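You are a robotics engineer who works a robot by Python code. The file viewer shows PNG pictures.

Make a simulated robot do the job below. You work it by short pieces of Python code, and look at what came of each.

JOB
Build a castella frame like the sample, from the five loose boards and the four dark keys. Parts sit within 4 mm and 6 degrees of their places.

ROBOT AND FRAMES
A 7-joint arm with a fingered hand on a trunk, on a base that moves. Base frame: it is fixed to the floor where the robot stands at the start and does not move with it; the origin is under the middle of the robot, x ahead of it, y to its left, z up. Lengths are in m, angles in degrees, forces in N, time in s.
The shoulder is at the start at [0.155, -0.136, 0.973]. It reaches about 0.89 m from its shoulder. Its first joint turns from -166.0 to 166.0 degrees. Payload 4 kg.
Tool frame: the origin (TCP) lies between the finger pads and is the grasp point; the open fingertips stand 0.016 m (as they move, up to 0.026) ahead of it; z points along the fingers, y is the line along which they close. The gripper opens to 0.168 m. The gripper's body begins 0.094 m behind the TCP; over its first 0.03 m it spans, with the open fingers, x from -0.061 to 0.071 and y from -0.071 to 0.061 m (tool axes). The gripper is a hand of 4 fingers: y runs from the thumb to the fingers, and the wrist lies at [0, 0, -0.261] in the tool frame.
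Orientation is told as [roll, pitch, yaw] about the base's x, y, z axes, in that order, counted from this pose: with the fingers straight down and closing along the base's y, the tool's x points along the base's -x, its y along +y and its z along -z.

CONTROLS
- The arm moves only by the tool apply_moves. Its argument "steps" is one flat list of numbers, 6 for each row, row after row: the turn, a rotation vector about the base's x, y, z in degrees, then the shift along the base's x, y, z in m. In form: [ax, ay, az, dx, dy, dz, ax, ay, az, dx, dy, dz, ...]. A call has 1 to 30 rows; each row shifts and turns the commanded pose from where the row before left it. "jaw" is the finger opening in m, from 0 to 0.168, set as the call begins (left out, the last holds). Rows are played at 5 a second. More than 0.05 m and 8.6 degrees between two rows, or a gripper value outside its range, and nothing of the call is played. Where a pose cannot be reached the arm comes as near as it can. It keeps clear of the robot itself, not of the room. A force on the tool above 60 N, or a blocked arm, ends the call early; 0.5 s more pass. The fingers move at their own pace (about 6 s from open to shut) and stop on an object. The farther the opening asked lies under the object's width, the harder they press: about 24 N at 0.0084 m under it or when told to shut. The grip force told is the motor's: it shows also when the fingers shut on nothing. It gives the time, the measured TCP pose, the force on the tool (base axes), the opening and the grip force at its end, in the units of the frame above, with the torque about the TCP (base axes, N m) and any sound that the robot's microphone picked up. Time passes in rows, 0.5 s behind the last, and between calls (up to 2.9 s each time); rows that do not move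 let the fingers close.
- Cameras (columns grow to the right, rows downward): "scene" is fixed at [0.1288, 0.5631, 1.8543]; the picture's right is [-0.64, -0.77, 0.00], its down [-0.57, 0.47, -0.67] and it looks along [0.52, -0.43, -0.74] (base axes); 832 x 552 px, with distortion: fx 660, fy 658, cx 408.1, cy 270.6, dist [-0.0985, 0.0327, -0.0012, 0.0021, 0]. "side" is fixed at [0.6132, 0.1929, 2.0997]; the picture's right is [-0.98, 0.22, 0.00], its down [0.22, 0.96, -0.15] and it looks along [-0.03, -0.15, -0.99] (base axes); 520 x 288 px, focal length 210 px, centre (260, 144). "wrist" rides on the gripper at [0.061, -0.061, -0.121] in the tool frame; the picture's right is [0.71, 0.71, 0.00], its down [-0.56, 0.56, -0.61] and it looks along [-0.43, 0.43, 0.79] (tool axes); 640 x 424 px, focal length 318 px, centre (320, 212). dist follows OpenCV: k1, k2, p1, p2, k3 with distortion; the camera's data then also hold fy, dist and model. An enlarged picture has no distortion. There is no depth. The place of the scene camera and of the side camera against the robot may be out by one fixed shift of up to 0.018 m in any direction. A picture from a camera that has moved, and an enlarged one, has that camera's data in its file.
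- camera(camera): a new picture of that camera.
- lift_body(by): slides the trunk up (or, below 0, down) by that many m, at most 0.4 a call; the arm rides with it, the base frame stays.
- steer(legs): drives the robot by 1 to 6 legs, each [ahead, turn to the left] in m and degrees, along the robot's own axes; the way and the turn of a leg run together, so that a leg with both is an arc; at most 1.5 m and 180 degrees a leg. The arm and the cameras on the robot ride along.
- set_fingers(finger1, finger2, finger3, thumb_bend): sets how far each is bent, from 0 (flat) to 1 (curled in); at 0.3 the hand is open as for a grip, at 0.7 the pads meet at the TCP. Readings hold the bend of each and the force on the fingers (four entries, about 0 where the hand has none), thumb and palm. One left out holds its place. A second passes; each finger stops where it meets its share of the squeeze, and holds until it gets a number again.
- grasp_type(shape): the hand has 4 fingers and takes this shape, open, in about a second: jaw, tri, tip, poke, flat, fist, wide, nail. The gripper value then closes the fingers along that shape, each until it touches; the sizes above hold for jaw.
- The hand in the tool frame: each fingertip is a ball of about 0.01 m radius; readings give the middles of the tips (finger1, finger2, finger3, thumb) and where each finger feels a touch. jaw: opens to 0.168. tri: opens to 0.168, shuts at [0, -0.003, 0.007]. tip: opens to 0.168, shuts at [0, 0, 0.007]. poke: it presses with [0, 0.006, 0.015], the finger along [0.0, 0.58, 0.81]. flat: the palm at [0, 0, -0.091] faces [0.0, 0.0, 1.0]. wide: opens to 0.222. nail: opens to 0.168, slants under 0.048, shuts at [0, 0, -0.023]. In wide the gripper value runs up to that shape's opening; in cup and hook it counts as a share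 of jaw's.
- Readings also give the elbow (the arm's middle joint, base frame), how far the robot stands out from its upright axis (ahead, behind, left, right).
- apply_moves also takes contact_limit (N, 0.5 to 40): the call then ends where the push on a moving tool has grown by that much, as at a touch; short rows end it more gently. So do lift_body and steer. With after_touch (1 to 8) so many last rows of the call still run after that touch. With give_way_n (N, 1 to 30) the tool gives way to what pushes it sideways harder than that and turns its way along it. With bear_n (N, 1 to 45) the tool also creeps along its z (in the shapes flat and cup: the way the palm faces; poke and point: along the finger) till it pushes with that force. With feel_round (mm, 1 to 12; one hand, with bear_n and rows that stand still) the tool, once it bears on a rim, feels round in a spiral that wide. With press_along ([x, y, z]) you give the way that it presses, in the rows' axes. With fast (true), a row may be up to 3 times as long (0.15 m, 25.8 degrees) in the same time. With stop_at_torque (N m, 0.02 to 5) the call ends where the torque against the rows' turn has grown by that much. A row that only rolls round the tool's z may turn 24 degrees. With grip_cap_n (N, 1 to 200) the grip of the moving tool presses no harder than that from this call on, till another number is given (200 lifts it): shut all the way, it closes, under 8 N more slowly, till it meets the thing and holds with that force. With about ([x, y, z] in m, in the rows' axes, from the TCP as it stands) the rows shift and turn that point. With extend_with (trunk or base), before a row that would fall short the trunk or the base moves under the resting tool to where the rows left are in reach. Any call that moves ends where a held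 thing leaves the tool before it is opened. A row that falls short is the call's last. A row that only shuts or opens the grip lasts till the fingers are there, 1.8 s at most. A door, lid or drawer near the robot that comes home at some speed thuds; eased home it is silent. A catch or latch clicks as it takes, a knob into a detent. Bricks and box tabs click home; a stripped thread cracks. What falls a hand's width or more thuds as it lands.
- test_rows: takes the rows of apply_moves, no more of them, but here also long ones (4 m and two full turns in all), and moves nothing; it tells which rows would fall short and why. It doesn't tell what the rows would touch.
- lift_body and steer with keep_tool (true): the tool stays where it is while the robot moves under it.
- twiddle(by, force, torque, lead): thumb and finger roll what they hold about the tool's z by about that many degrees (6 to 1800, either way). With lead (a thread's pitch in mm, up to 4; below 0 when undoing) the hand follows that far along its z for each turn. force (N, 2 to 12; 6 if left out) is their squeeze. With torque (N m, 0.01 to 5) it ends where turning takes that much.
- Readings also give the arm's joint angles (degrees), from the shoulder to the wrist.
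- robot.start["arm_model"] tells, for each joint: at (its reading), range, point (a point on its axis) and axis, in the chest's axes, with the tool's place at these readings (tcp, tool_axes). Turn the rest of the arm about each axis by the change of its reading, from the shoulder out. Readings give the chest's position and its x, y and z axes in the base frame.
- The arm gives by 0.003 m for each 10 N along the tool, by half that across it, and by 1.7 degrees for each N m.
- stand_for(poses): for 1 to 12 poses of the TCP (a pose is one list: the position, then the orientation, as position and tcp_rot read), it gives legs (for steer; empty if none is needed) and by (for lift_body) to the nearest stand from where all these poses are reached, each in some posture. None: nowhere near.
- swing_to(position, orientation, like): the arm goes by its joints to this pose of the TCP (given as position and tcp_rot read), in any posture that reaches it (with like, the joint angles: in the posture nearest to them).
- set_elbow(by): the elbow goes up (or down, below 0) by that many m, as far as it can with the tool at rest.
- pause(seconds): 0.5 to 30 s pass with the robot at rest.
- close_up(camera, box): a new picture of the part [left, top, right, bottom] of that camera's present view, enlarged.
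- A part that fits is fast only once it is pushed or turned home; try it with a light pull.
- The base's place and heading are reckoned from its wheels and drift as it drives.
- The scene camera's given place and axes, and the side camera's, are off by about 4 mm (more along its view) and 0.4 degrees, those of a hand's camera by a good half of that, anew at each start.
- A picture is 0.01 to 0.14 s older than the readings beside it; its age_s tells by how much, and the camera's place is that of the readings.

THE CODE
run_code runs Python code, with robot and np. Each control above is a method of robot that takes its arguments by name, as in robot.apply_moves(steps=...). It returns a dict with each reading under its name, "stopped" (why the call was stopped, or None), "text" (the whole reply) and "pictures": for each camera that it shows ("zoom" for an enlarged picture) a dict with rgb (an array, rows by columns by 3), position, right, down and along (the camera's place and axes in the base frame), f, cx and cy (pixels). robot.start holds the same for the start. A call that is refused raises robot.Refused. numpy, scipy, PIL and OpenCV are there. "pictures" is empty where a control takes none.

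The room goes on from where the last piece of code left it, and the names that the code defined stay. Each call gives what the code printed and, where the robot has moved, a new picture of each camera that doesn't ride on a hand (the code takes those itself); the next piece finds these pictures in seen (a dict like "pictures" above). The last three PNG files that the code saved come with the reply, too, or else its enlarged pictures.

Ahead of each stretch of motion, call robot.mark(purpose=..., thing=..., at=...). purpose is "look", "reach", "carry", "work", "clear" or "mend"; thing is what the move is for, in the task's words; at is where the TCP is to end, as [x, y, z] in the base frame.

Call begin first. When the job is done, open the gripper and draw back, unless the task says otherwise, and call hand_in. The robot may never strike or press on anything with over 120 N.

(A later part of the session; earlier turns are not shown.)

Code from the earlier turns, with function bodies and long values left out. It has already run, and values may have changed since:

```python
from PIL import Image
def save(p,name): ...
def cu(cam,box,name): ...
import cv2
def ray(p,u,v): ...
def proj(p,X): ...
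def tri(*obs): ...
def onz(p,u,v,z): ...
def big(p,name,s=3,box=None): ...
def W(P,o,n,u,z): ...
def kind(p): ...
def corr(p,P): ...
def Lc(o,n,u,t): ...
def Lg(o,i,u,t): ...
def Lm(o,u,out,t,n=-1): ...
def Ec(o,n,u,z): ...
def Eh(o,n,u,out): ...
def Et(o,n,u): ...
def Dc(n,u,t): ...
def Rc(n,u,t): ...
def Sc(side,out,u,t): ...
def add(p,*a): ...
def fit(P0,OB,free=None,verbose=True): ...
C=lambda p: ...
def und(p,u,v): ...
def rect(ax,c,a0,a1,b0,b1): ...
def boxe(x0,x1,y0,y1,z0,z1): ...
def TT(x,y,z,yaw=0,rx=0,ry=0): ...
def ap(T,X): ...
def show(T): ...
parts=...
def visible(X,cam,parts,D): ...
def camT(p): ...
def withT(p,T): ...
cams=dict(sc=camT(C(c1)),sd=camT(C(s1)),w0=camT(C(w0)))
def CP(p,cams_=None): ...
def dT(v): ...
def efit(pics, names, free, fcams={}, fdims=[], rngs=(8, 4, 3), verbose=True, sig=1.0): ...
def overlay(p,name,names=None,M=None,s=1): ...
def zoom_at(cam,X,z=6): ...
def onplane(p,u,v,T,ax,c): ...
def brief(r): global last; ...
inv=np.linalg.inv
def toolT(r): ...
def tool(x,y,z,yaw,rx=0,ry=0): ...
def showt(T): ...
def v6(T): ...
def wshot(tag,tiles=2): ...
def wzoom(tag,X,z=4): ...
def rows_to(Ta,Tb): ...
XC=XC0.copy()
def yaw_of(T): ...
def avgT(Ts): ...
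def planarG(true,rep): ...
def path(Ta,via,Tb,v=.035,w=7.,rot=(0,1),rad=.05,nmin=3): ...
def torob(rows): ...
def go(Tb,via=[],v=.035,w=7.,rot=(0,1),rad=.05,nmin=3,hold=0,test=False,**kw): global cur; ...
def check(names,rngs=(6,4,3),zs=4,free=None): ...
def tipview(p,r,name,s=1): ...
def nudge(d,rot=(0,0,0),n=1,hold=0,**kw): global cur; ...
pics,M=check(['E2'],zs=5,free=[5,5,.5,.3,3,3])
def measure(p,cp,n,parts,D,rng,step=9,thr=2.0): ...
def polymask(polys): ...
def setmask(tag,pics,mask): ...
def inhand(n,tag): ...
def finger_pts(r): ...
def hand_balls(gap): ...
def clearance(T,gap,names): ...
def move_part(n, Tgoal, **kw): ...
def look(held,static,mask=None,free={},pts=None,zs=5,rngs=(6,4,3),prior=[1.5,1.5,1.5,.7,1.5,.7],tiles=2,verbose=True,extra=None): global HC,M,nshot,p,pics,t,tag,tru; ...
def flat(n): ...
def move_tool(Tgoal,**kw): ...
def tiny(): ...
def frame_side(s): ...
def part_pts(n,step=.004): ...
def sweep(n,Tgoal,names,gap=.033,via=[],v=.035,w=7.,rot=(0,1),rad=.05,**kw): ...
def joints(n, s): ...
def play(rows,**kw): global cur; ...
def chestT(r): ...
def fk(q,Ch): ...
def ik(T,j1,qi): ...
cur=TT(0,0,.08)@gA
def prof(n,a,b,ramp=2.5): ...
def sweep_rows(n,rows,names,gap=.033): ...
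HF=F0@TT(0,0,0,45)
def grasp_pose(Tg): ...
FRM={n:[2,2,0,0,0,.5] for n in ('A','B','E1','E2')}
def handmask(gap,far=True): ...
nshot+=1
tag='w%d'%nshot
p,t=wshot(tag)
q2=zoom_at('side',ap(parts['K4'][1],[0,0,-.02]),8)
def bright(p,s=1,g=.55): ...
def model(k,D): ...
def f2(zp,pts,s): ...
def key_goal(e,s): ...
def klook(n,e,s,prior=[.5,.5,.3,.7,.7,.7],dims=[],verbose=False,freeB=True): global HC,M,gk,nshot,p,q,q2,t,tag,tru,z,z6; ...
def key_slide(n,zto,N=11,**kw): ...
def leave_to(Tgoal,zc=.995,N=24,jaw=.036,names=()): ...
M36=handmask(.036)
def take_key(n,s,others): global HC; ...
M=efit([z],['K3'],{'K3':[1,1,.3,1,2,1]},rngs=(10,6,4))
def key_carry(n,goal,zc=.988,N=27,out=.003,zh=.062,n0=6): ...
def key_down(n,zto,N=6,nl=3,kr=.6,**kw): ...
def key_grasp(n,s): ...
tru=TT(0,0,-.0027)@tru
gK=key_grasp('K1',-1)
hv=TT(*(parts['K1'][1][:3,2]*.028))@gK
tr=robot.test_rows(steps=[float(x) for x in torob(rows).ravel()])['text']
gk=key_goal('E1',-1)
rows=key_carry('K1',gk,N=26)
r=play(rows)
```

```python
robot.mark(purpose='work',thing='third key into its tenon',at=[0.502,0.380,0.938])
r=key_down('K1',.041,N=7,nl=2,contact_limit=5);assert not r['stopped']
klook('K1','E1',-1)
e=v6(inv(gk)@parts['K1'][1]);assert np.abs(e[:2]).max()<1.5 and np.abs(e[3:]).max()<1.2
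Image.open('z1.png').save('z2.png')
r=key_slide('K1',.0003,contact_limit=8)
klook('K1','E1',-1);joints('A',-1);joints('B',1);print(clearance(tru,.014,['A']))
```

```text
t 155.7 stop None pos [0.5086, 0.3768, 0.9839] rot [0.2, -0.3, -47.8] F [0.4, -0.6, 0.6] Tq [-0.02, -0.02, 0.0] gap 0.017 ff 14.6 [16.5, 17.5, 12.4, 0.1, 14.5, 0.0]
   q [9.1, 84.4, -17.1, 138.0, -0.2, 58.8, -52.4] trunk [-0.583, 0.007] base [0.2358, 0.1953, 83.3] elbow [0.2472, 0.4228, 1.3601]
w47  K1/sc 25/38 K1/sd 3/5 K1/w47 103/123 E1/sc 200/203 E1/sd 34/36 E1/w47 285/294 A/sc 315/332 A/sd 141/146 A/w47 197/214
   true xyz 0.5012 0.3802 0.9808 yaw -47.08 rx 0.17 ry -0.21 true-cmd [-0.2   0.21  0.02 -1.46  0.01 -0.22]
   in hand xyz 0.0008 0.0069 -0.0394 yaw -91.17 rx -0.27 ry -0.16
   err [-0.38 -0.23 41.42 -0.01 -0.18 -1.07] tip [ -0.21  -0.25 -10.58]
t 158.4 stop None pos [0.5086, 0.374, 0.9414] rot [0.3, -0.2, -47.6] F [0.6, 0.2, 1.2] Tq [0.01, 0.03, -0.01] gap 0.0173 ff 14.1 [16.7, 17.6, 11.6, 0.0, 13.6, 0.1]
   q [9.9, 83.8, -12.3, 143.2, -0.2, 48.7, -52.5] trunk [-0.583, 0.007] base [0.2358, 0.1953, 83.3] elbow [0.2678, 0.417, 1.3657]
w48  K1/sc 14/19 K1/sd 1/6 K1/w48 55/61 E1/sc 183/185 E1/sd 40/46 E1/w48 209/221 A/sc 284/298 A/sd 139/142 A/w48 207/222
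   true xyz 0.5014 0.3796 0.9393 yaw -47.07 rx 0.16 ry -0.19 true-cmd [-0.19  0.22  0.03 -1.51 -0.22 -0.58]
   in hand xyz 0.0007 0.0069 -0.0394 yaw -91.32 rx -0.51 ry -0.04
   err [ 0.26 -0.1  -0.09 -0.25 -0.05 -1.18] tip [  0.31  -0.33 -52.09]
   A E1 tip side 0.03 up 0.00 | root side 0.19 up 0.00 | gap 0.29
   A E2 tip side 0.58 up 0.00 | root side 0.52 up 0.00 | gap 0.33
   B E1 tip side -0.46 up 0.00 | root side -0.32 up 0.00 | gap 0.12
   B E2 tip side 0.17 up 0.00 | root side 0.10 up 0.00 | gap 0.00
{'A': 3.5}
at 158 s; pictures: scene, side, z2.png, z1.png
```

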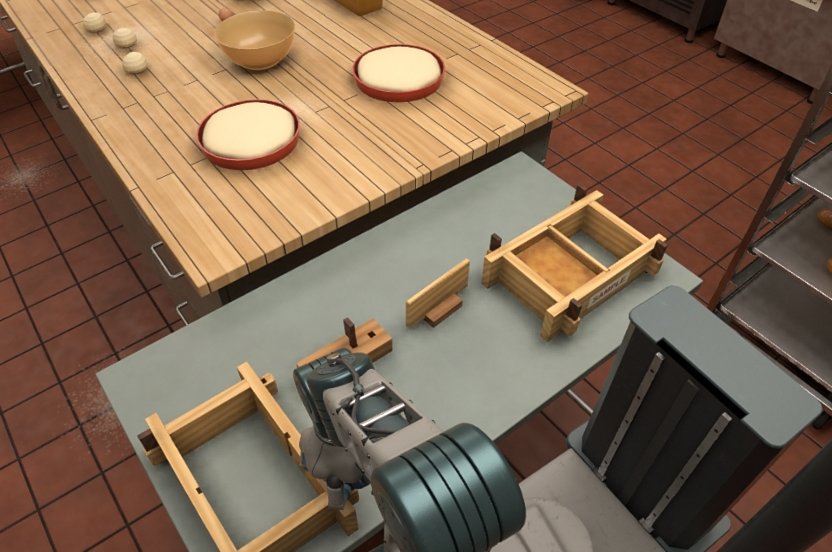

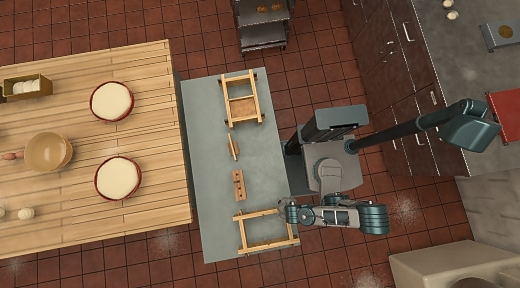

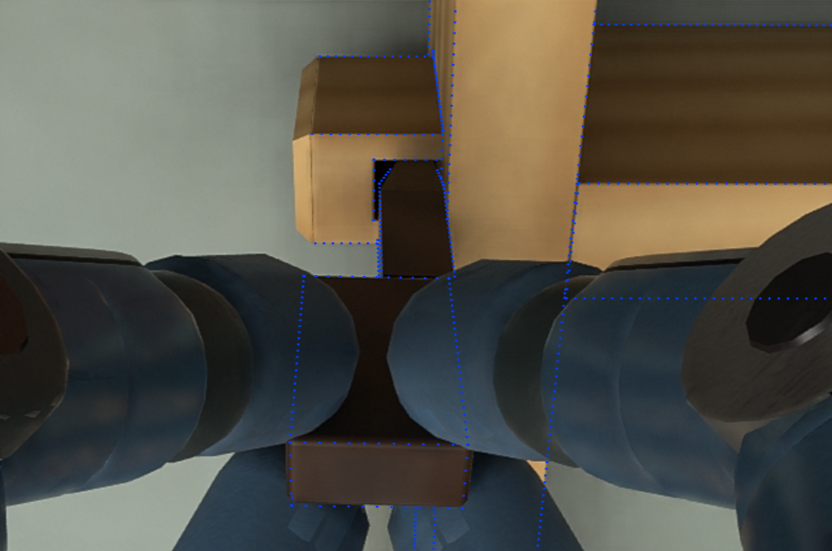

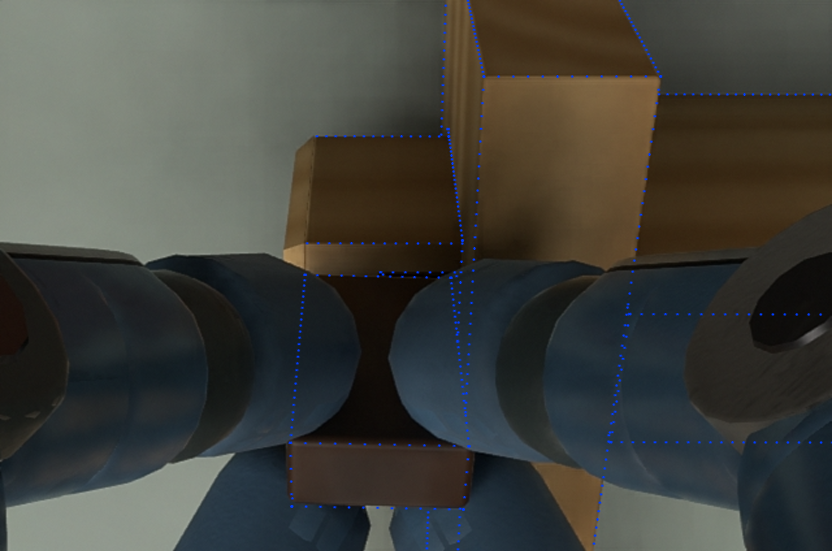

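```python
r=play([[0,0,0,0,0,-.0007]]*3+[[0]*6]*2,contact_limit=12);assert r['mean force'][2]>1.5
parts['K1'][1]=key_goal('E1',-1);tru=TT(0,0,-.0021)@tru
def key_grasp(n,s): return grasp_pose(parts[n][1]@TT(.0061,0,.042-.009,-90*s))
gK=key_grasp('K2',-1);hv=TT(-.0033,0,0)@TT(*(parts['K2'][1][:3,2]*.028))@gK;print(showt(gK))
rows=leave_to(hv,N=23,names=['K4','K3','K2','K1','A','B','D'])
tr=robot.test_rows(steps=[float(x) for x in torob(rows).ravel()])['text'];print(tr);assert tr.startswith('every row')
robot.mark(purpose='clear',thing='third key',at=[0.501,0.38,0.995])
r=play(rows[:2],jaw=.036)
robot.mark(purpose='reach',thing='fourth key',at=[float(x) for x in gK[:3,3].round(3)])
r=play(rows[2:])
look(None,['R'],M36,free=dict(FRM,K2=[1,1,.3,.5,.5,1],K1=[1,1,1,1,1,2]),pts=[(.74,.28,.89),(.72,.54,.88),(.54,.41,.88)])
joints('A',-1);joints('B',1);print('K1 err',v6(inv(key_goal('E1',-1))@parts['K1'][1]));overlay(p,'z1.png',s=1);save(pics[2],'z2.png')
rr=np.concatenate([m['r'] for m in M if m['n']=='K2' and m['p']['cam']==tag]);assert (abs(rr)<1).sum()>20
take_key('K2',-1,['A'])
print([(ap(inv(HF),X)*1e3).round(1) for X in last['touch']])
```

```text
t 159.9 stop None pos [0.5086, 0.3758, 0.9413] rot [0.3, -0.3, -47.6] F [-0.5, 0.9, 5.9] Tq [0.02, 0.04, 0.03] gap 0.0173 ff 13.8 [17.1, 17.9, 11.9, 0.0, 14.3, 0.0]
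   q [9.9, 83.7, -12.1, 143.2, -0.1, 48.5, -52.5] trunk [-0.583, 0.007] base [0.2358, 0.1953, 83.3] elbow [0.2718, 0.4169, 1.3626]
   mean force [0.12, -0.03, 5.61]
xyz 0.7380 0.2016 0.9379 yaw 42.81 rx 1.97 ry 1.73
23 rows; max step 0.0227 7.13 least clearance {'K4': (247.7, 0), 'K3': (155.8, 0), 'K2': (17.2, 22), 'K1': (6.9, 0), 'A': (1.9, 0), 'B': (137.9, 0), 'D': (92.0, 22)} to J1 0.218
every row is in reach
fingertips at the last pose, as now bent (base frame): [[0.729, 0.186, 0.964], [0.73, 0.208, 0.964], [0.752, 0.206, 0.963], [0.753, 0.184, 0.963]]
t 160.8 stop None pos [0.5085, 0.3759, 0.9418] rot [0.3, -0.2, -47.6] F [0.0, 0.0, 0.7] Tq [0.02, 0.02, -0.01] gap 0.037 ff 0.1 [0.0, 0.0, 0.1, 0.0, 0.1, 0.0]
   q [9.9, 83.8, -12.2, 143.2, -0.2, 48.7, -52.5] trunk [-0.583, 0.007] base [0.2358, 0.1953, 83.3] elbow [0.2724, 0.4209, 1.3642]
t 165.5 stop None pos [0.7407, 0.196, 0.9703] rot [2.1, 1.9, 42.3] F [-0.5, -0.4, -0.2] Tq [0.01, -0.03, -0.03] gap 0.0381 ff 0.1 [0.1, 0.1, 0.0, 0.0, 0.0, 0.0]
   q [45.7, 60.4, 23.6, 92.4, 2.3, 66.5, -156.9] trunk [-0.583, 0.007] base [0.2358, 0.1953, 83.3] elbow [0.5016, 0.3044, 1.3263]
R xyz 0.7280 0.2228 0.8400 yaw -2.15 rx 0.00 ry 0.00 sd []  sc:122/122 med 0.27 sd:6/6 med 0.06 w49:107/107 med 0.19
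A xyz 0.6280 0.3979 0.8400 yaw -92.01 rx 0.00 ry 0.00 sd [0.11 0.18 0.03]  sc:327/340 med 0.16 sd:79/83 med 0.08 w49:65/67 med 0.20
B xyz 0.6344 0.5676 0.8400 yaw 88.00 rx 0.00 ry 0.00 sd [0.12 0.3  0.05]  sc:216/216 med 0.15 sd:48/50 med 0.21 w49:8/8 med 0.19
E1 xyz 0.5064 0.4872 0.8400 yaw -2.19 rx 0.00 ry 0.00 sd [0.12 0.31 0.1 ]  sc:134/134 med 0.08 sd:48/50 med 0.14
E2 xyz 0.7562 0.4785 0.8400 yaw -1.87 rx 0.00 ry 0.00 sd [0.12 0.21 0.07]  sc:208/214 med 0.11 sd:46/48 med 0.20 w49:14/15 med 0.34
K2 xyz 0.7288 0.2026 0.8982 yaw -1.85 rx 0.20 ry 2.53 sd [0.33 0.32 0.28 0.38 0.44 0.85]  sc:12/21 med 0.81 w49:28/37 med 0.33
K1 xyz 0.5023 0.3867 0.8999 yaw -92.77 rx -0.13 ry -0.08 sd [0.51 0.57 0.93 0.67 0.78 1.55]  sc:26/38 med 0.60
w49 [-0.04  0.09 -0.04  0.03  0.   -0.02] sd [0.52 0.52 0.24 0.09 0.12 0.09]
sc [-0.    0.01] sd [0.   0.01]
w49 true xyz 0.7371 0.2034 0.9679 yaw 42.68 rx 1.92 ry 1.90
   true-cmd [-0.36 -0.1  -0.08 -0.45  1.71 -0.26]  true-read [-0.12 -0.09 -0.02  2.06 -0.39 -0.85]
   A E1 tip side -0.06 up 0.00 | root side 0.08 up 0.00 | gap 0.30
   A E2 tip side 0.58 up 0.00 | root side 0.48 up 0.00 | gap 0.40
   B E1 tip side -0.25 up 0.00 | root side -0.11 up 0.00 | gap 0.14
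   B E2 tip side 0.41 up 0.00 | root side 0.32 up 0.00 | gap 0.08
K1 err [-0.02 -0.2  -0.14 -0.13 -0.08 -0.58]
t 167.0 stop None pos [0.7422, 0.1949, 0.9392] rot [2.3, 1.7, 42.6] F [0.0, 0.1, -1.0] Tq [0.05, -0.03, 0.01] gap 0.0381 ff 0.0 [0.1, 0.0, 0.0, 0.0, 0.0, 0.0]
   q [45.6, 61.0, 26.7, 94.5, 1.4, 61.6, -156.9] trunk [-0.583, 0.007] base [0.2358, 0.1953, 83.3] elbow [0.5126, 0.2984, 1.3161]
   read-cmd (mm,deg) [-0.6  2.2  0.1] [-0.11  0.19  0.18]
w50 true xyz 0.7383 0.2017 0.9365 yaw 42.99 rx 2.17 ry 1.68
   true-cmd [-0.19  0.09  0.13  0.48  2.02 -1.64]  true-read [-0.08 -0.06 -0.03  1.27 -0.75 -0.29]
goal-true [-0.9117 -0.4975  1.3868]
t 168.1 stop None pos [0.7411, 0.195, 0.9383] rot [2.0, 1.7, 42.6] F [-0.6, 0.1, 0.8] Tq [-0.03, -0.02, -0.03] gap 0.0219 ff 24.2 [20.9, 19.7, 20.5, 0.0, 19.9, 0.0]
   q [45.6, 61.1, 26.6, 94.6, 1.4, 61.4, -157.0] trunk [-0.583, 0.007] base [0.2358, 0.1953, 83.3] elbow [0.5126, 0.2984, 1.3161]
w51 true xyz 0.7376 0.2008 0.9366 yaw 43.00 rx 2.07 ry 1.68
   true-cmd [-0.26  0.02  0.14  0.69  1.62 -1.56]  true-read [ 0.04 -0.   -0.04  2.17 -0.72 -0.24]
K2 xyz 0.7292 0.2022 0.8994 yaw -1.45 rx 0.41 ry 1.80 sd [0.19 0.26 0.38 0.27 0.3  0.7 ]  w51:37/50 med 0.33
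in hand xyz 0.0009 0.0067 -0.0375 yaw -89.43 rx 0.11 ry -0.85
[array([-5.4, 11.5, -5.8]), array([ 4.5, 10.5, -5.8]), array([  5.6, -11. ,  -5.1]), array([ -4.3, -10.7,  -3.6])]
at 168 s; pictures: scene, side, z1.png, z2.png, z3.png
```

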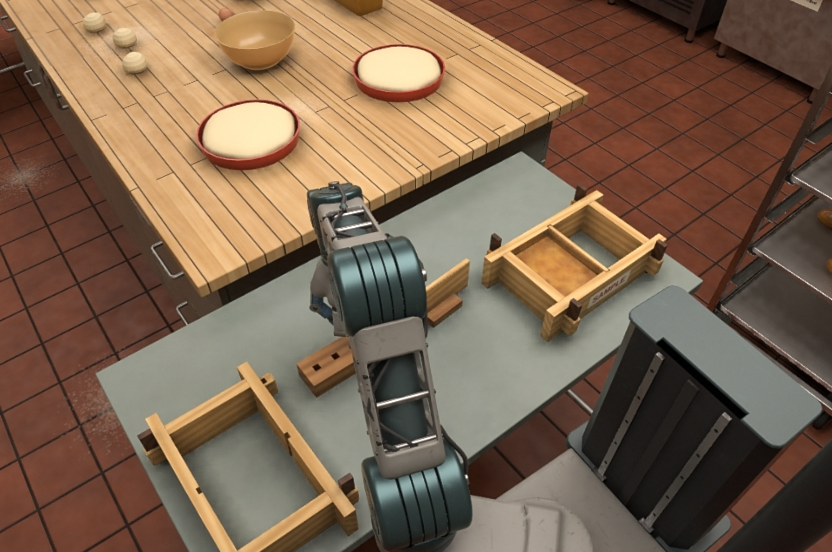

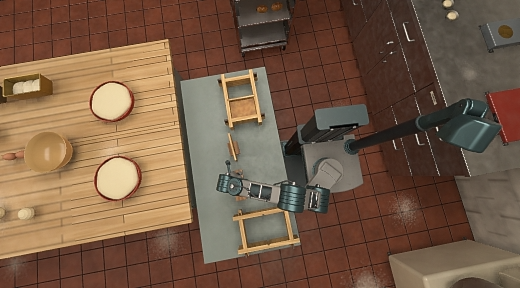

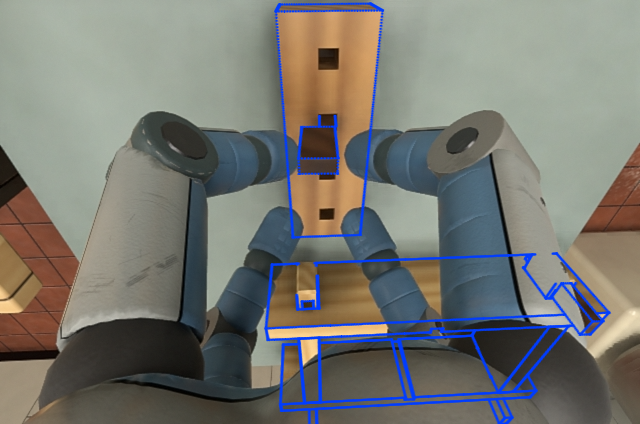

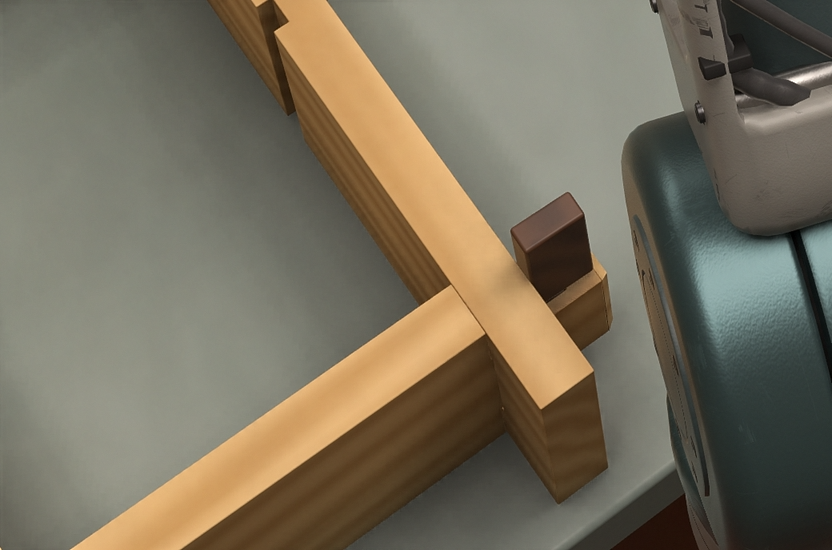

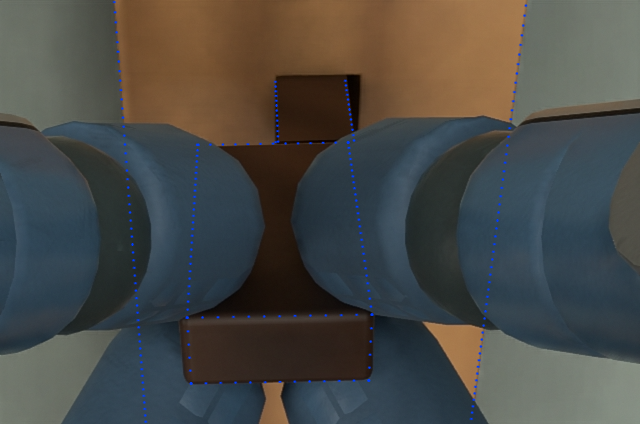

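```python
gk=key_goal('E2',-1);H=inv(tru)@parts['K2'][1];dl=rows_to(tru,gk@TT(.003,.0015,.062)@inv(H));ax=parts['K2'][1][:3,2];N=21
up=(dl[5]+.003)*ax/ax[2];rows=np.zeros((N,6));rows[:,:3]=prof(N,5,N-1)[:,None]*dl[:3];rows[:,3:]=prof(N,0,8,3)[:,None]*up
rows[:,3:5]+=prof(N,5,N,4)[:,None]*(dl[3:5]-up[:2]);rows[:,5]-=prof(N,N-4,N)*.003
o=sweep_rows('K2',rows,['A','B','E1','E2','K1','K4'],gap=.014);assert min(v[0] for v in o.values())>3
print('rise before going sideways',rows[:5,5].sum())
robot.mark(purpose='carry',thing='fourth key',at=[0.752,0.371,0.94])
r=play(rows)
klook('K2','E2',-1,prior=[1,1,.3,1,1.5,1]);overlay(p,'z2.png');
```

```text
21 rows; max step 0.014 7.18 least clearance {'A': (4.1, 20), 'B': (173.5, 20), 'E1': (221.5, 16), 'E2': (10.3, 20), 'K1': (209.7, 15), 'K4': (184.7, 20)} to J1 0.442
rise before going sideways 0.046091206138761796
t 172.8 stop None pos [0.7585, 0.3605, 1.0035] rot [0.9, 0.6, -47.8] F [-1.0, 0.7, 0.6] Tq [0.06, 0.07, 0.0] gap 0.0219 ff 24.1 [21.0, 19.8, 20.9, 0.0, 19.9, 0.0]
   q [30.3, 58.1, 22.4, 87.5, -3.3, 69.9, -44.2] trunk [-0.583, 0.007] base [0.2358, 0.1953, 83.3] elbow [0.4767, 0.3781, 1.329]
w52  K2/sc 66/79 K2/sd 3/8 K2/w52 130/149 E2/sc 231/241 E2/sd 20/21 E2/w52 287/298 A/sc 284/294 A/sd 84/98 A/w52 455/484
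   true xyz 0.7514 0.3675 1.0010 yaw -47.24 rx 0.84 ry 0.62 true-cmd [ 0.2  -0.01  0.33 -1.1   1.37  0.03]
   in hand xyz 0.0009 0.0067 -0.0376 yaw -88.55 rx -0.36 ry -0.25
   err [ 3.   -0.28 63.53 -0.19  0.78  1.12] tip [ 2.29 -0.46 11.54]
at 173 s; pictures: scene, side, z1.png, z2.png
```

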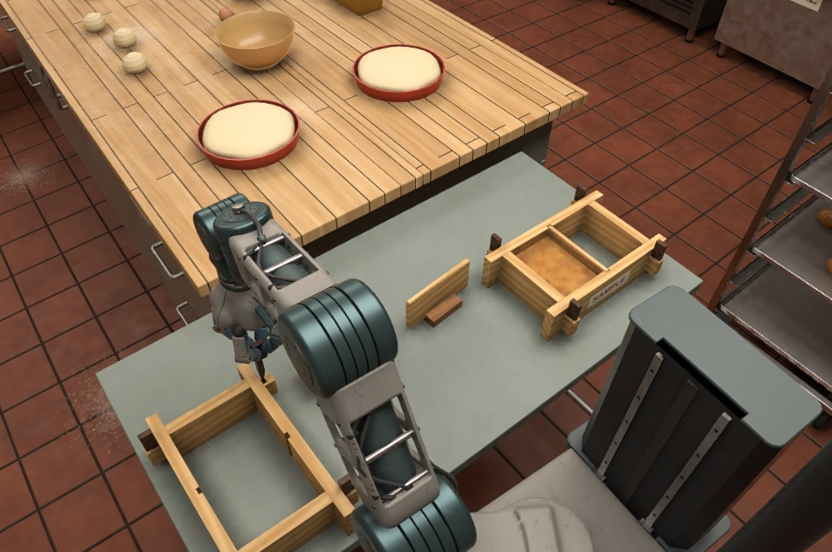

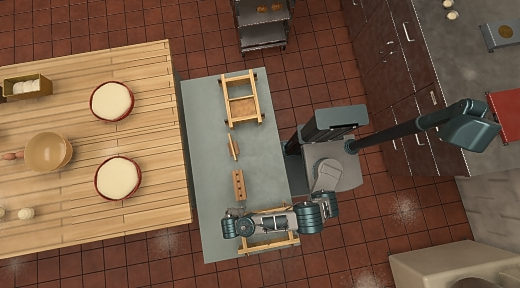

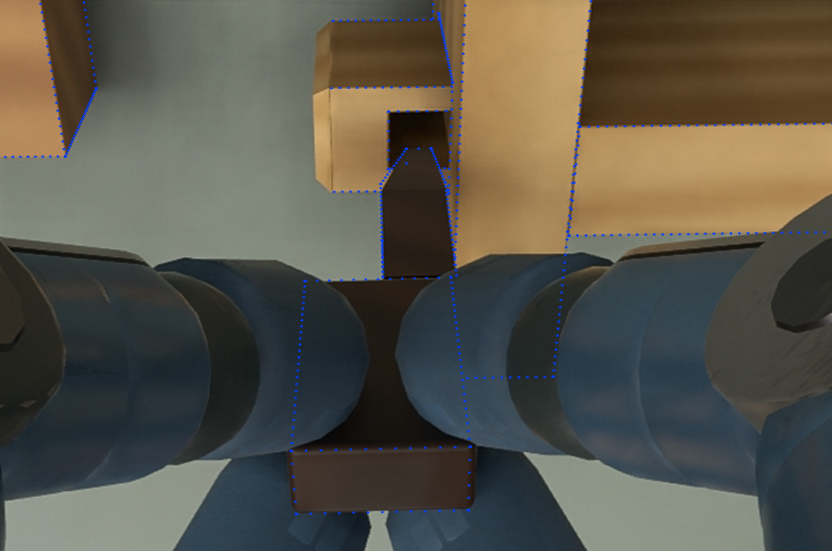

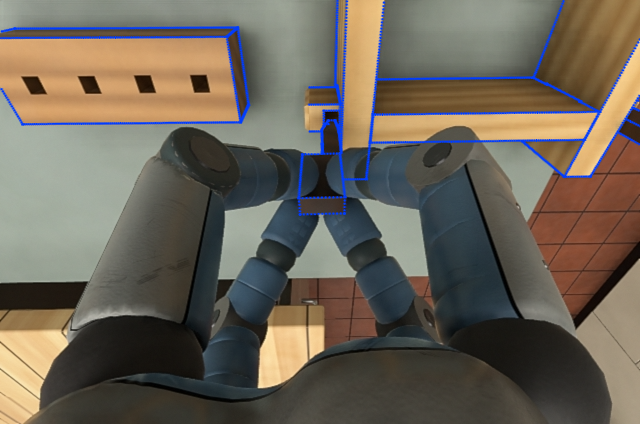

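```python
robot.mark(purpose='work',thing='fourth key into its tenon',at=[0.752,0.371,0.937])
r=key_down('K2',.040,contact_limit=5);assert not r['stopped']
klook('K2','E2',-1)
e=v6(inv(gk)@parts['K2'][1]);assert np.abs(e[:2]).max()<1.5 and np.abs(e[3:]).max()<1.2
Image.open('z1.png').save('z2.png')
r=key_slide('K2',.0003,contact_limit=8)
klook('K2','E2',-1);joints('A',-1);joints('B',1);print(clearance(tru,.014,['A']))
```

```text
t 174.5 stop None pos [0.7564, 0.3626, 0.9773] rot [0.6, 0.1, -48.8] F [-0.1, -0.3, 0.1] Tq [0.01, -0.01, 0.02] gap 0.0215 ff 24.1 [21.9, 20.2, 22.1, 0.1, 20.7, 0.0]
   q [29.0, 58.5, 24.1, 89.8, -1.1, 65.7, -44.4] trunk [-0.583, 0.007] base [0.2358, 0.1953, 83.3] elbow [0.4764, 0.38, 1.3231]
w53  K2/sc 47/53 K2/sd 4/8 K2/w53 107/127 E2/sc 226/234 E2/sd 19/20 E2/w53 283/290 A/sc 258/268 A/sd 93/115 A/w53 203/205
   true xyz 0.7506 0.3705 0.9766 yaw -48.23 rx 0.43 ry 0.11 true-cmd [ 0.02  0.05  0.03 -2.16  1.26 -0.89]
   in hand xyz 0.0007 0.0067 -0.0376 yaw -88.38 rx -0.34 ry -0.38
   err [ 0.45 -1.12 39.13 -0.1  -0.01  0.34] tip [  0.46  -1.21 -12.87]
t 177.2 stop None pos [0.7595, 0.3645, 0.9405] rot [0.6, 0.1, -48.8] F [0.2, -0.1, -0.5] Tq [-0.01, 0.02, 0.03] gap 0.0216 ff 24.1 [21.9, 19.9, 22.2, 0.0, 20.8, 0.0]
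   q [28.4, 59.0, 27.7, 92.4, -0.9, 59.6, -44.5] trunk [-0.583, 0.007] base [0.2358, 0.1953, 83.3] elbow [0.4872, 0.3811, 1.3145]
w54  K2/sc 22/27 K2/sd 5/10 K2/w54 61/68 E2/sc 210/218 E2/sd 22/23 E2/w54 212/230 A/sc 217/227 A/sd 80/101 A/w54 254/254
   true xyz 0.7523 0.3713 0.9383 yaw -48.25 rx 0.43 ry 0.11 true-cmd [ 0.02  0.05  0.   -1.58  1.59 -0.34]
   in hand xyz 0.0005 0.0066 -0.0375 yaw -88.49 rx -0.63 ry -0.46
   err [-0.32  0.4   0.84 -0.4  -0.08  0.21] tip [ -0.24   0.04 -51.16]
   A E1 tip side -0.13 up 0.00 | root side 0.02 up 0.00 | gap 0.49
   A E2 tip side 0.37 up -0.00 | root side 0.35 up -0.00 | gap 0.16
   B E1 tip side -0.31 up 0.00 | root side -0.17 up 0.00 | gap 0.03
   B E2 tip side 0.12 up -0.00 | root side 0.09 up -0.00 | gap 0.30
{'A': 2.6}
at 177 s; pictures: scene, side, z2.png, z1.png
```

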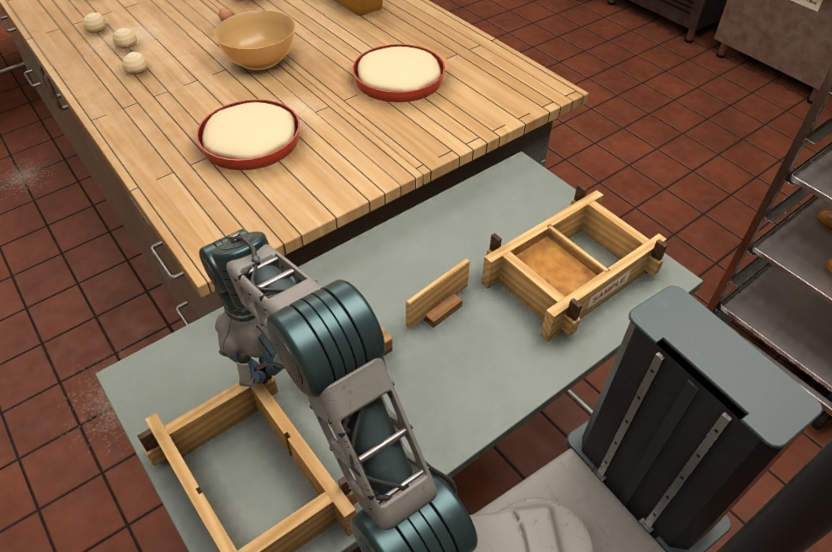

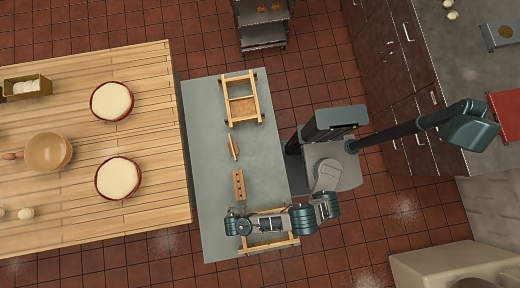

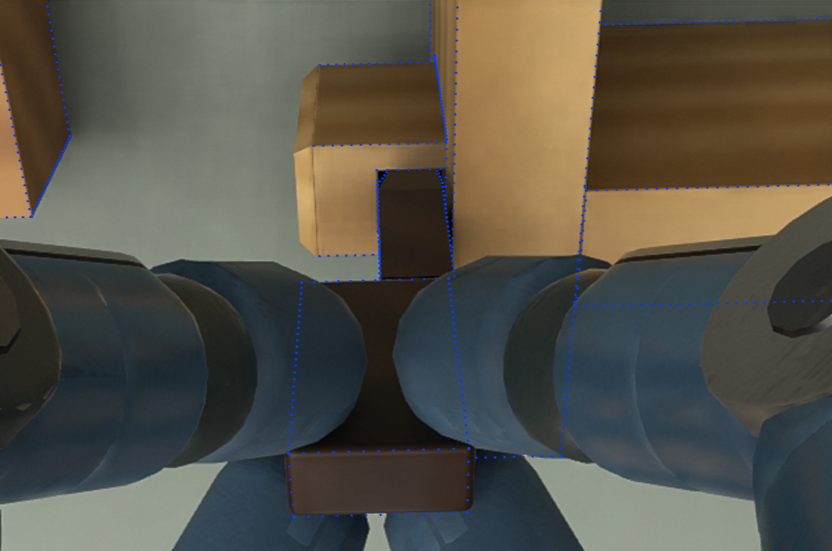

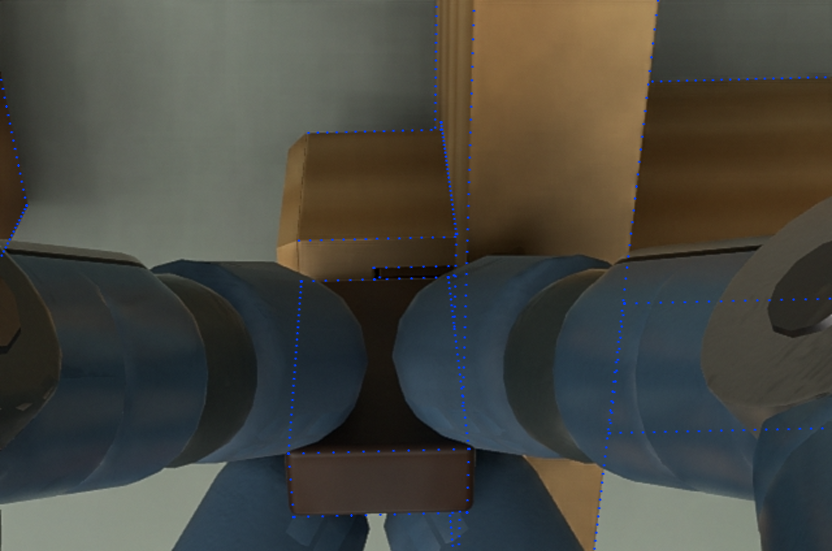

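```python
r=play([[0,0,0,0,0,-.0008]]*3+[[0]*6]*2,contact_limit=12);assert r['mean force'][2]>1.2
parts['K2'][1]=key_goal('E2',-1);tru=TT(0,0,-.0024)@tru
def div_grasp(): return grasp_pose(parts['D'][1]@TT(0,0,.08-.016))
gD=div_grasp();hv=TT(0,0,.036)@gD;print(showt(gD))
rows=leave_to(hv,N=22,zc=.985,jaw=.04,names=['K4','K3','K2','K1','A','B','D','SL1'])
tr=robot.test_rows(steps=[float(x) for x in torob(rows).ravel()])['text'];print(tr);assert tr.startswith('every row')
robot.mark(purpose='clear',thing='fourth key',at=[0.752,0.371,0.985])
r=play(rows[:2],jaw=.04)
robot.mark(purpose='reach',thing='divider board',at=[float(x) for x in gD[:3,3].round(3)])
r=play(rows[2:])
M40=handmask(.04)
look(None,['R','SL1','SE1'],M40,free=dict(FRM,D=[2,2,.3,.3,.5,1],K2=[1,1,1,1,1,2]),pts=[(.74,.38,.89),(.68,.54,.88),(.56,.42,.88),(.72,0,.88)])
joints('A',-1);joints('B',1);print('K2 err',v6(inv(key_goal('E2',-1))@parts['K2'][1]));overlay(p,'z1.png',s=2);save(pics[0],'z2.png')
```

```text
t 178.7 stop None pos [0.759, 0.3645, 0.9392] rot [0.7, 0.1, -48.8] F [0.5, 0.2, 2.6] Tq [0.02, 0.01, 0.01] gap 0.0216 ff 23.8 [22.2, 20.5, 22.7, 0.0, 21.0, 0.1]
   q [28.4, 59.1, 27.8, 92.6, -0.9, 59.2, -44.6] trunk [-0.583, 0.007] base [0.2358, 0.1953, 83.3] elbow [0.4921, 0.3795, 1.3161]
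   mean force [0.52, 0.67, 2.28]
xyz 0.7182 0.0051 0.9170 yaw -42.14 rx -0.12 ry 0.18
22 rows; max step 0.0307 0.53 least clearance {'K4': (152.4, 0), 'K3': (245.8, 0), 'K2': (9.8, 0), 'K1': (192.9, 0), 'A': (0.8, 0), 'B': (135.7, 0), 'D': (18.4, 21), 'SL1': (81.0, 21)} to J1 0.439
every row is in reach
fingertips at the last pose, as now bent (base frame): [[0.71, 0.009, 0.952], [0.732, 0.009, 0.951], [0.734, -0.013, 0.951], [0.711, -0.014, 0.953]]
t 179.6 stop None pos [0.7593, 0.3638, 0.9385] rot [0.6, 0.1, -48.8] F [0.6, 0.2, -0.7] Tq [0.03, -0.01, -0.02] gap 0.0415 ff 0.0 [0.1, 0.1, 0.0, 0.0, 0.1, 0.0]
   q [28.5, 59.1, 27.8, 92.5, -0.9, 59.4, -44.6] trunk [-0.583, 0.007] base [0.2358, 0.1953, 83.3] elbow [0.4921, 0.3795, 1.3161]
t 184.0 stop None pos [0.7217, -0.0023, 0.9573] rot [0.0, 0.3, -42.4] F [0.7, -0.2, 0.2] Tq [0.03, 0.0, 0.02] gap 0.0413 ff 0.0 [0.1, 0.0, 0.1, 0.0, 0.0, 0.0]
   q [61.9, 65.9, 34.3, 78.1, 0.1, 67.9, -92.2] trunk [-0.583, 0.007] base [0.2358, 0.1953, 83.3] elbow [0.525, 0.192, 1.2932]
R xyz 0.7280 0.2228 0.8400 yaw -2.15 rx 0.00 ry 0.00 sd []  sc:130/152 med 0.27 sd:45/45 med 0.20 w55:80/82 med 0.24
SL1 xyz 0.6957 -0.2721 0.8400 yaw -2.10 rx 0.00 ry 0.00 sd []  sc:63/71 med 0.24 w55:89/98 med 0.19
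SE1 xyz 0.6153 -0.1440 0.8400 yaw 87.91 rx 0.00 ry 0.00 sd []  sc:51/53 med 0.10 w55:74/78 med 0.09
A xyz 0.6280 0.3978 0.8400 yaw -92.05 rx 0.00 ry 0.00 sd [0.09 0.17 0.03]  sc:419/433 med 0.14 sd:96/98 med 0.13
B xyz 0.6344 0.5676 0.8400 yaw 88.00 rx 0.00 ry 0.00 sd [0.09 0.36 0.04]  sc:250/251 med 0.12
E1 xyz 0.5064 0.4872 0.8400 yaw -2.18 rx 0.00 ry 0.00 sd [0.12 0.3  0.1 ]  sc:131/131 med 0.07 sd:40/41 med 0.09
E2 xyz 0.7565 0.4785 0.8400 yaw -2.16 rx 0.00 ry 0.00 sd [0.11 0.21 0.08]  sc:245/250 med 0.12 sd:25/26 med 0.14
D xyz 0.7188 0.0060 0.8460 yaw 3.36 rx 0.04 ry 0.10 sd [0.23 0.61 0.29 0.29 0.19 0.2 ]  sc:1/5 med 1.48 w55:78/82 med 0.15
K2 xyz 0.7529 0.3779 0.8999 yaw -91.83 rx 0.04 ry -0.23 sd [0.49 0.63 0.83 0.67 0.8  1.58]  sc:25/37 med 0.35 sd:6/6 med 0.51
w55 [-0.12 -0.03  0.24  0.01  0.01 -0.03] sd [0.59 0.35 0.26 0.1  0.11 0.04]
sc [-0.    0.01] sd [0. 0.]
w55 true xyz 0.7198 0.0032 0.9550 yaw -41.70 rx -0.10 ry 0.34
   true-cmd [ 0.14  0.16  0.44  0.01 -0.32 -0.07]  true-read [-0.07  0.06  0.21  1.53 -1.66 -0.93]
   A E1 tip side -0.02 up 0.00 | root side 0.09 up 0.00 | gap 0.29
   A E2 tip side 0.29 up -0.00 | root side 0.38 up -0.00 | gap 0.56
   B E1 tip side -0.26 up 0.00 | root side -0.12 up 0.00 | gap 0.08
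   B E2 tip side -0.47 up -0.00 | root side -0.35 up -0.00 | gap 0.02
K2 err [ 0.05  0.15 -0.12  0.04 -0.23  0.33]
at 184 s; pictures: scene, side, z1.png, z2.png
```

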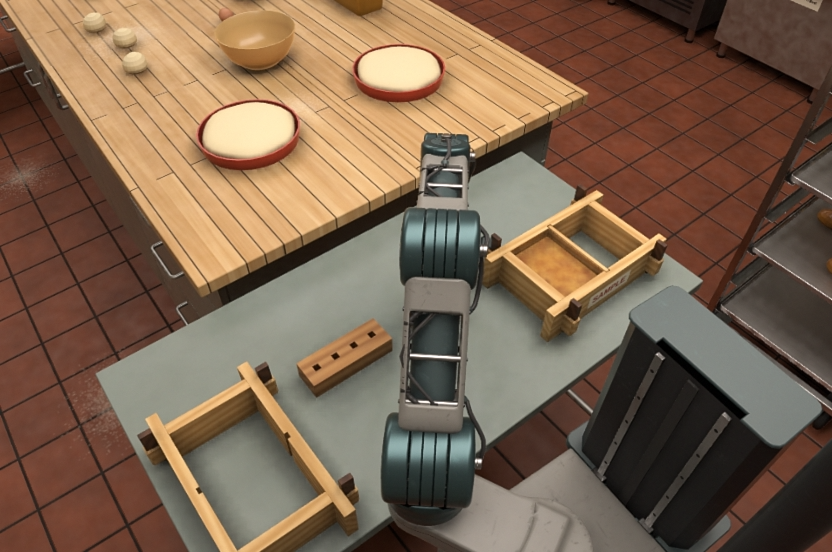

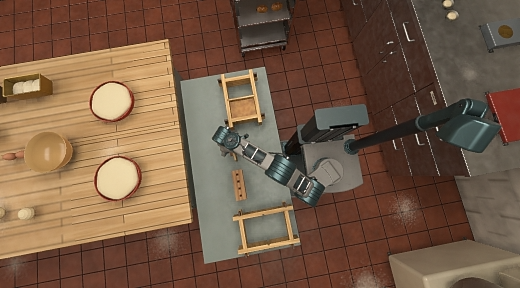

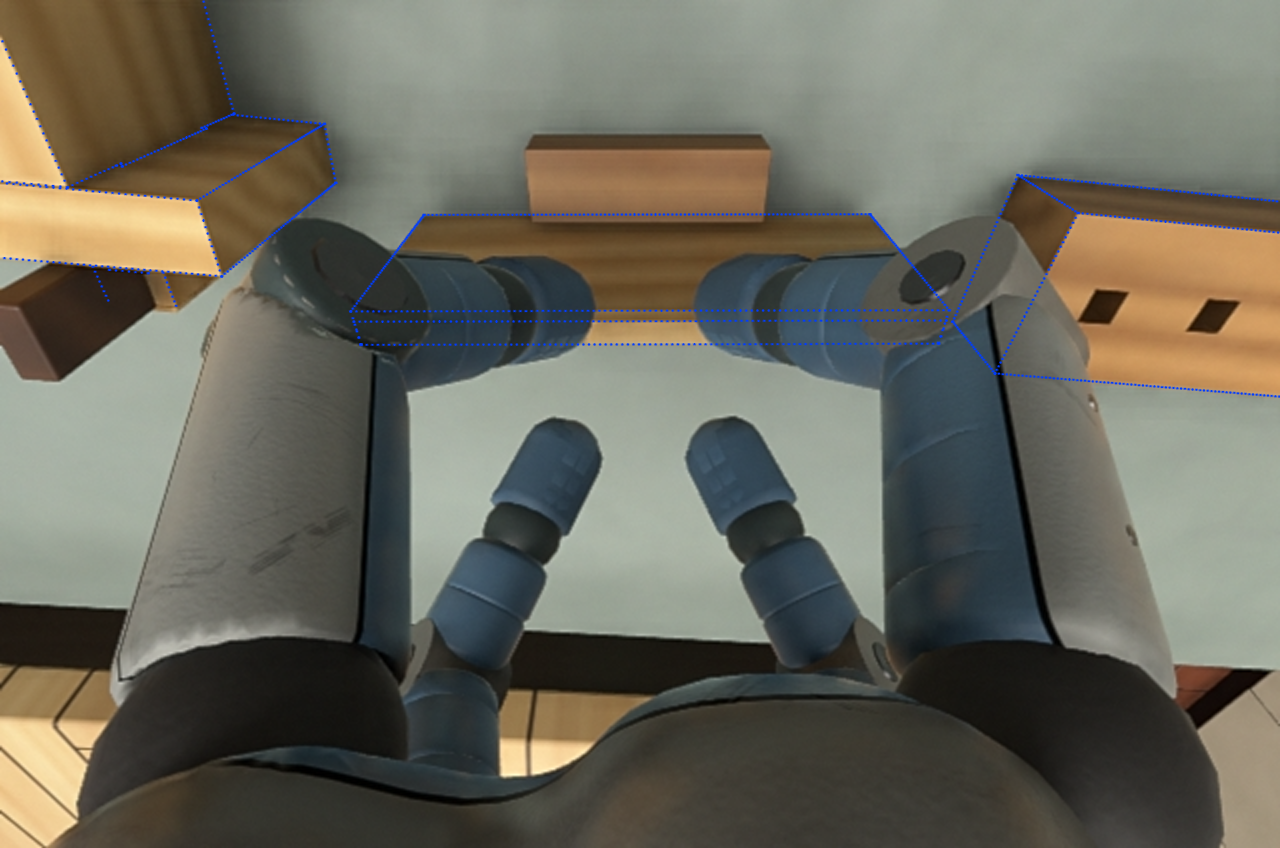

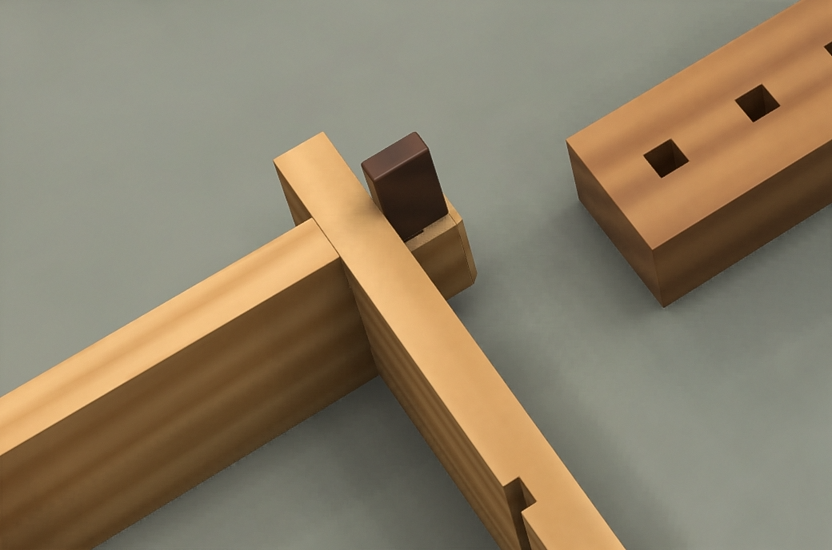

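```python
gD=div_grasp();r=move_tool(gD,v=.012)
look(None,['R','SL1','SE1'],M40,free=dict(D=[2,2,.3,.3,.5,1]),pts=[(.72,0,.88)],verbose=False);print(show(parts['D'][1]))
gD=div_grasp();d=gD[:3,3]-tru[:3,3];print(d*1e3);assert np.abs(d).max()<.003
r=nudge(d*[1,0,0],hold=5,jaw=.0122);assert min(np.array(r['finger forces'])[[0,1,2,4]])>8
parts['D'][1]=TT(0,0,.001)@parts['D'][1];HC=inv(cams[tag])@parts['D'][1];MD=handmask(.014)
cv2.fillPoly(MD,[np.array([(452,402),(836,402),(836,470),(452,470)],np.int32)],1)
def dlook(static,prior=[1,1,.7,.5,1,.5],free={},pts=None,verbose=True):
    global nshot,tag,p,t,tru,HC,pics,M
    nshot+=1;tag='w%d'%nshot;p,t=wshot(tag);parts['D'][1]=cams[tag]@HC
    t=t+[wzoom(tag,ap(parts['D'][1],[0,y,0]),4) for y in (-.075,.075)];setmask(tag,[p]+t,MD)
    pics=[zoom_at('scene',ap(parts['D'][1],[0,y,.02]),5) for y in (-.06,.06)]+[zoom_at('side',ap(parts['D'][1],[0,0,.02]),5)]
    cams['sc']=cams['sc0'].copy();N=list(static)+list(free)
    efit([p],N,{},{tag:[3,3,3,.2,.2,.2]},rngs=(6,4,3),verbose=False);efit(t[:4],N,{},{tag:[2,2,2,.15,.15,.15]},rngs=(4,3),verbose=False);parts['D'][1]=cams[tag]@HC
    efit(t[:4],['D'],{'D':prior},rngs=(7,5,3),verbose=False)
    M=efit(pics+t,['D']+N,dict(free,D=prior),{tag:[1,1,1,.1,.1,.1],'sc':[0,0,0,.005,.005,0]},rngs=(6,4,3),verbose=verbose)
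    tru=cams[tag]@inv(XC);HC=inv(cams[tag])@parts['D'][1]
    print('   true',showt(tru),'true-cmd',(rows_to(cur,tru)*[1,1,1,1e3,1e3,1e3]).round(2));print('   in hand',show(inhand('D',tag)));overlay(p,'z1.png',s=2)
dlook(['R','SL1','SE1'])
```

```text
t 185.3 stop None pos [0.7204, 0.0, 0.9184] rot [0.1, 0.0, -42.9] F [0.2, 0.2, 0.1] Tq [0.0, -0.02, -0.04] gap 0.0413 ff 0.1 [0.0, 0.0, 0.0, 0.1, 0.0, 0.0]
   q [60.2, 67.8, 37.1, 81.5, 0.0, 61.3, -91.8] trunk [-0.583, 0.007] base [0.2358, 0.1953, 83.3] elbow [0.5298, 0.189, 1.2838]
   read-cmd (mm,deg) [-1.1  1.3  0.4] [ 0.18 -0.01  0.04]
w56 true xyz 0.7183 0.0062 0.9171 yaw -42.23 rx -0.08 ry -0.12
   true-cmd [-0.04  0.02  0.26  0.17  0.7   0.03]  true-read [-0.14  0.    0.17  1.76 -0.92  0.21]
xyz 0.7187 0.0063 0.8460 yaw 3.33 rx 0.02 ry 0.10
[-0.1953 -0.7054 -0.12  ]
t 187.1 stop None pos [0.7205, 0.0, 0.918] rot [0.1, 0.0, -42.9] F [0.5, 0.0, -0.3] Tq [-0.03, 0.01, 0.04] gap 0.0235 ff 24.3 [20.2, 20.1, 19.1, 0.1, 18.9, 0.1]
   q [60.2, 67.8, 37.1, 81.5, 0.0, 61.2, -91.8] trunk [-0.583, 0.007] base [0.2358, 0.1953, 83.3] elbow [0.5298, 0.189, 1.2838]
D xyz 0.7198 0.0064 0.8467 yaw 3.06 rx 0.19 ry 0.30 sd [0.27 0.75 0.58 0.36 0.2  0.19]  sc:3/7 med 1.17 sd:14/19 med 0.70 w57:85/87 med 0.08
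R xyz 0.7280 0.2228 0.8400 yaw -2.15 rx 0.00 ry 0.00 sd []  sc:43/119 med 1.10 sd:16/16 med 0.41 w57:112/115 med 0.23
SL1 xyz 0.6957 -0.2721 0.8400 yaw -2.10 rx 0.00 ry 0.00 sd []  sc:113/126 med 0.14 sd:11/12 med 0.22 w57:128/132 med 0.30
SE1 xyz 0.6153 -0.1440 0.8400 yaw 87.91 rx 0.00 ry 0.00 sd []  sc:93/93 med 0.16 sd:17/17 med 0.11 w57:36/36 med 0.12
w57 [-0.01 -0.01  0.07 -0.   -0.   -0.01] sd [0.39 0.24 0.12 0.08 0.08 0.03]
sc [0. 0.] sd [0. 0.]
   true xyz 0.7184 0.0060 0.9164 yaw -42.21 rx -0.10 ry -0.14 true-cmd [-0.07  0.02  0.28  0.49  0.54 -0.65]
   in hand xyz 0.0014 0.0005 -0.0697 yaw 0.27 rx 0.36 ry 0.32
at 187 s; pictures: scene, side, z1.png
```

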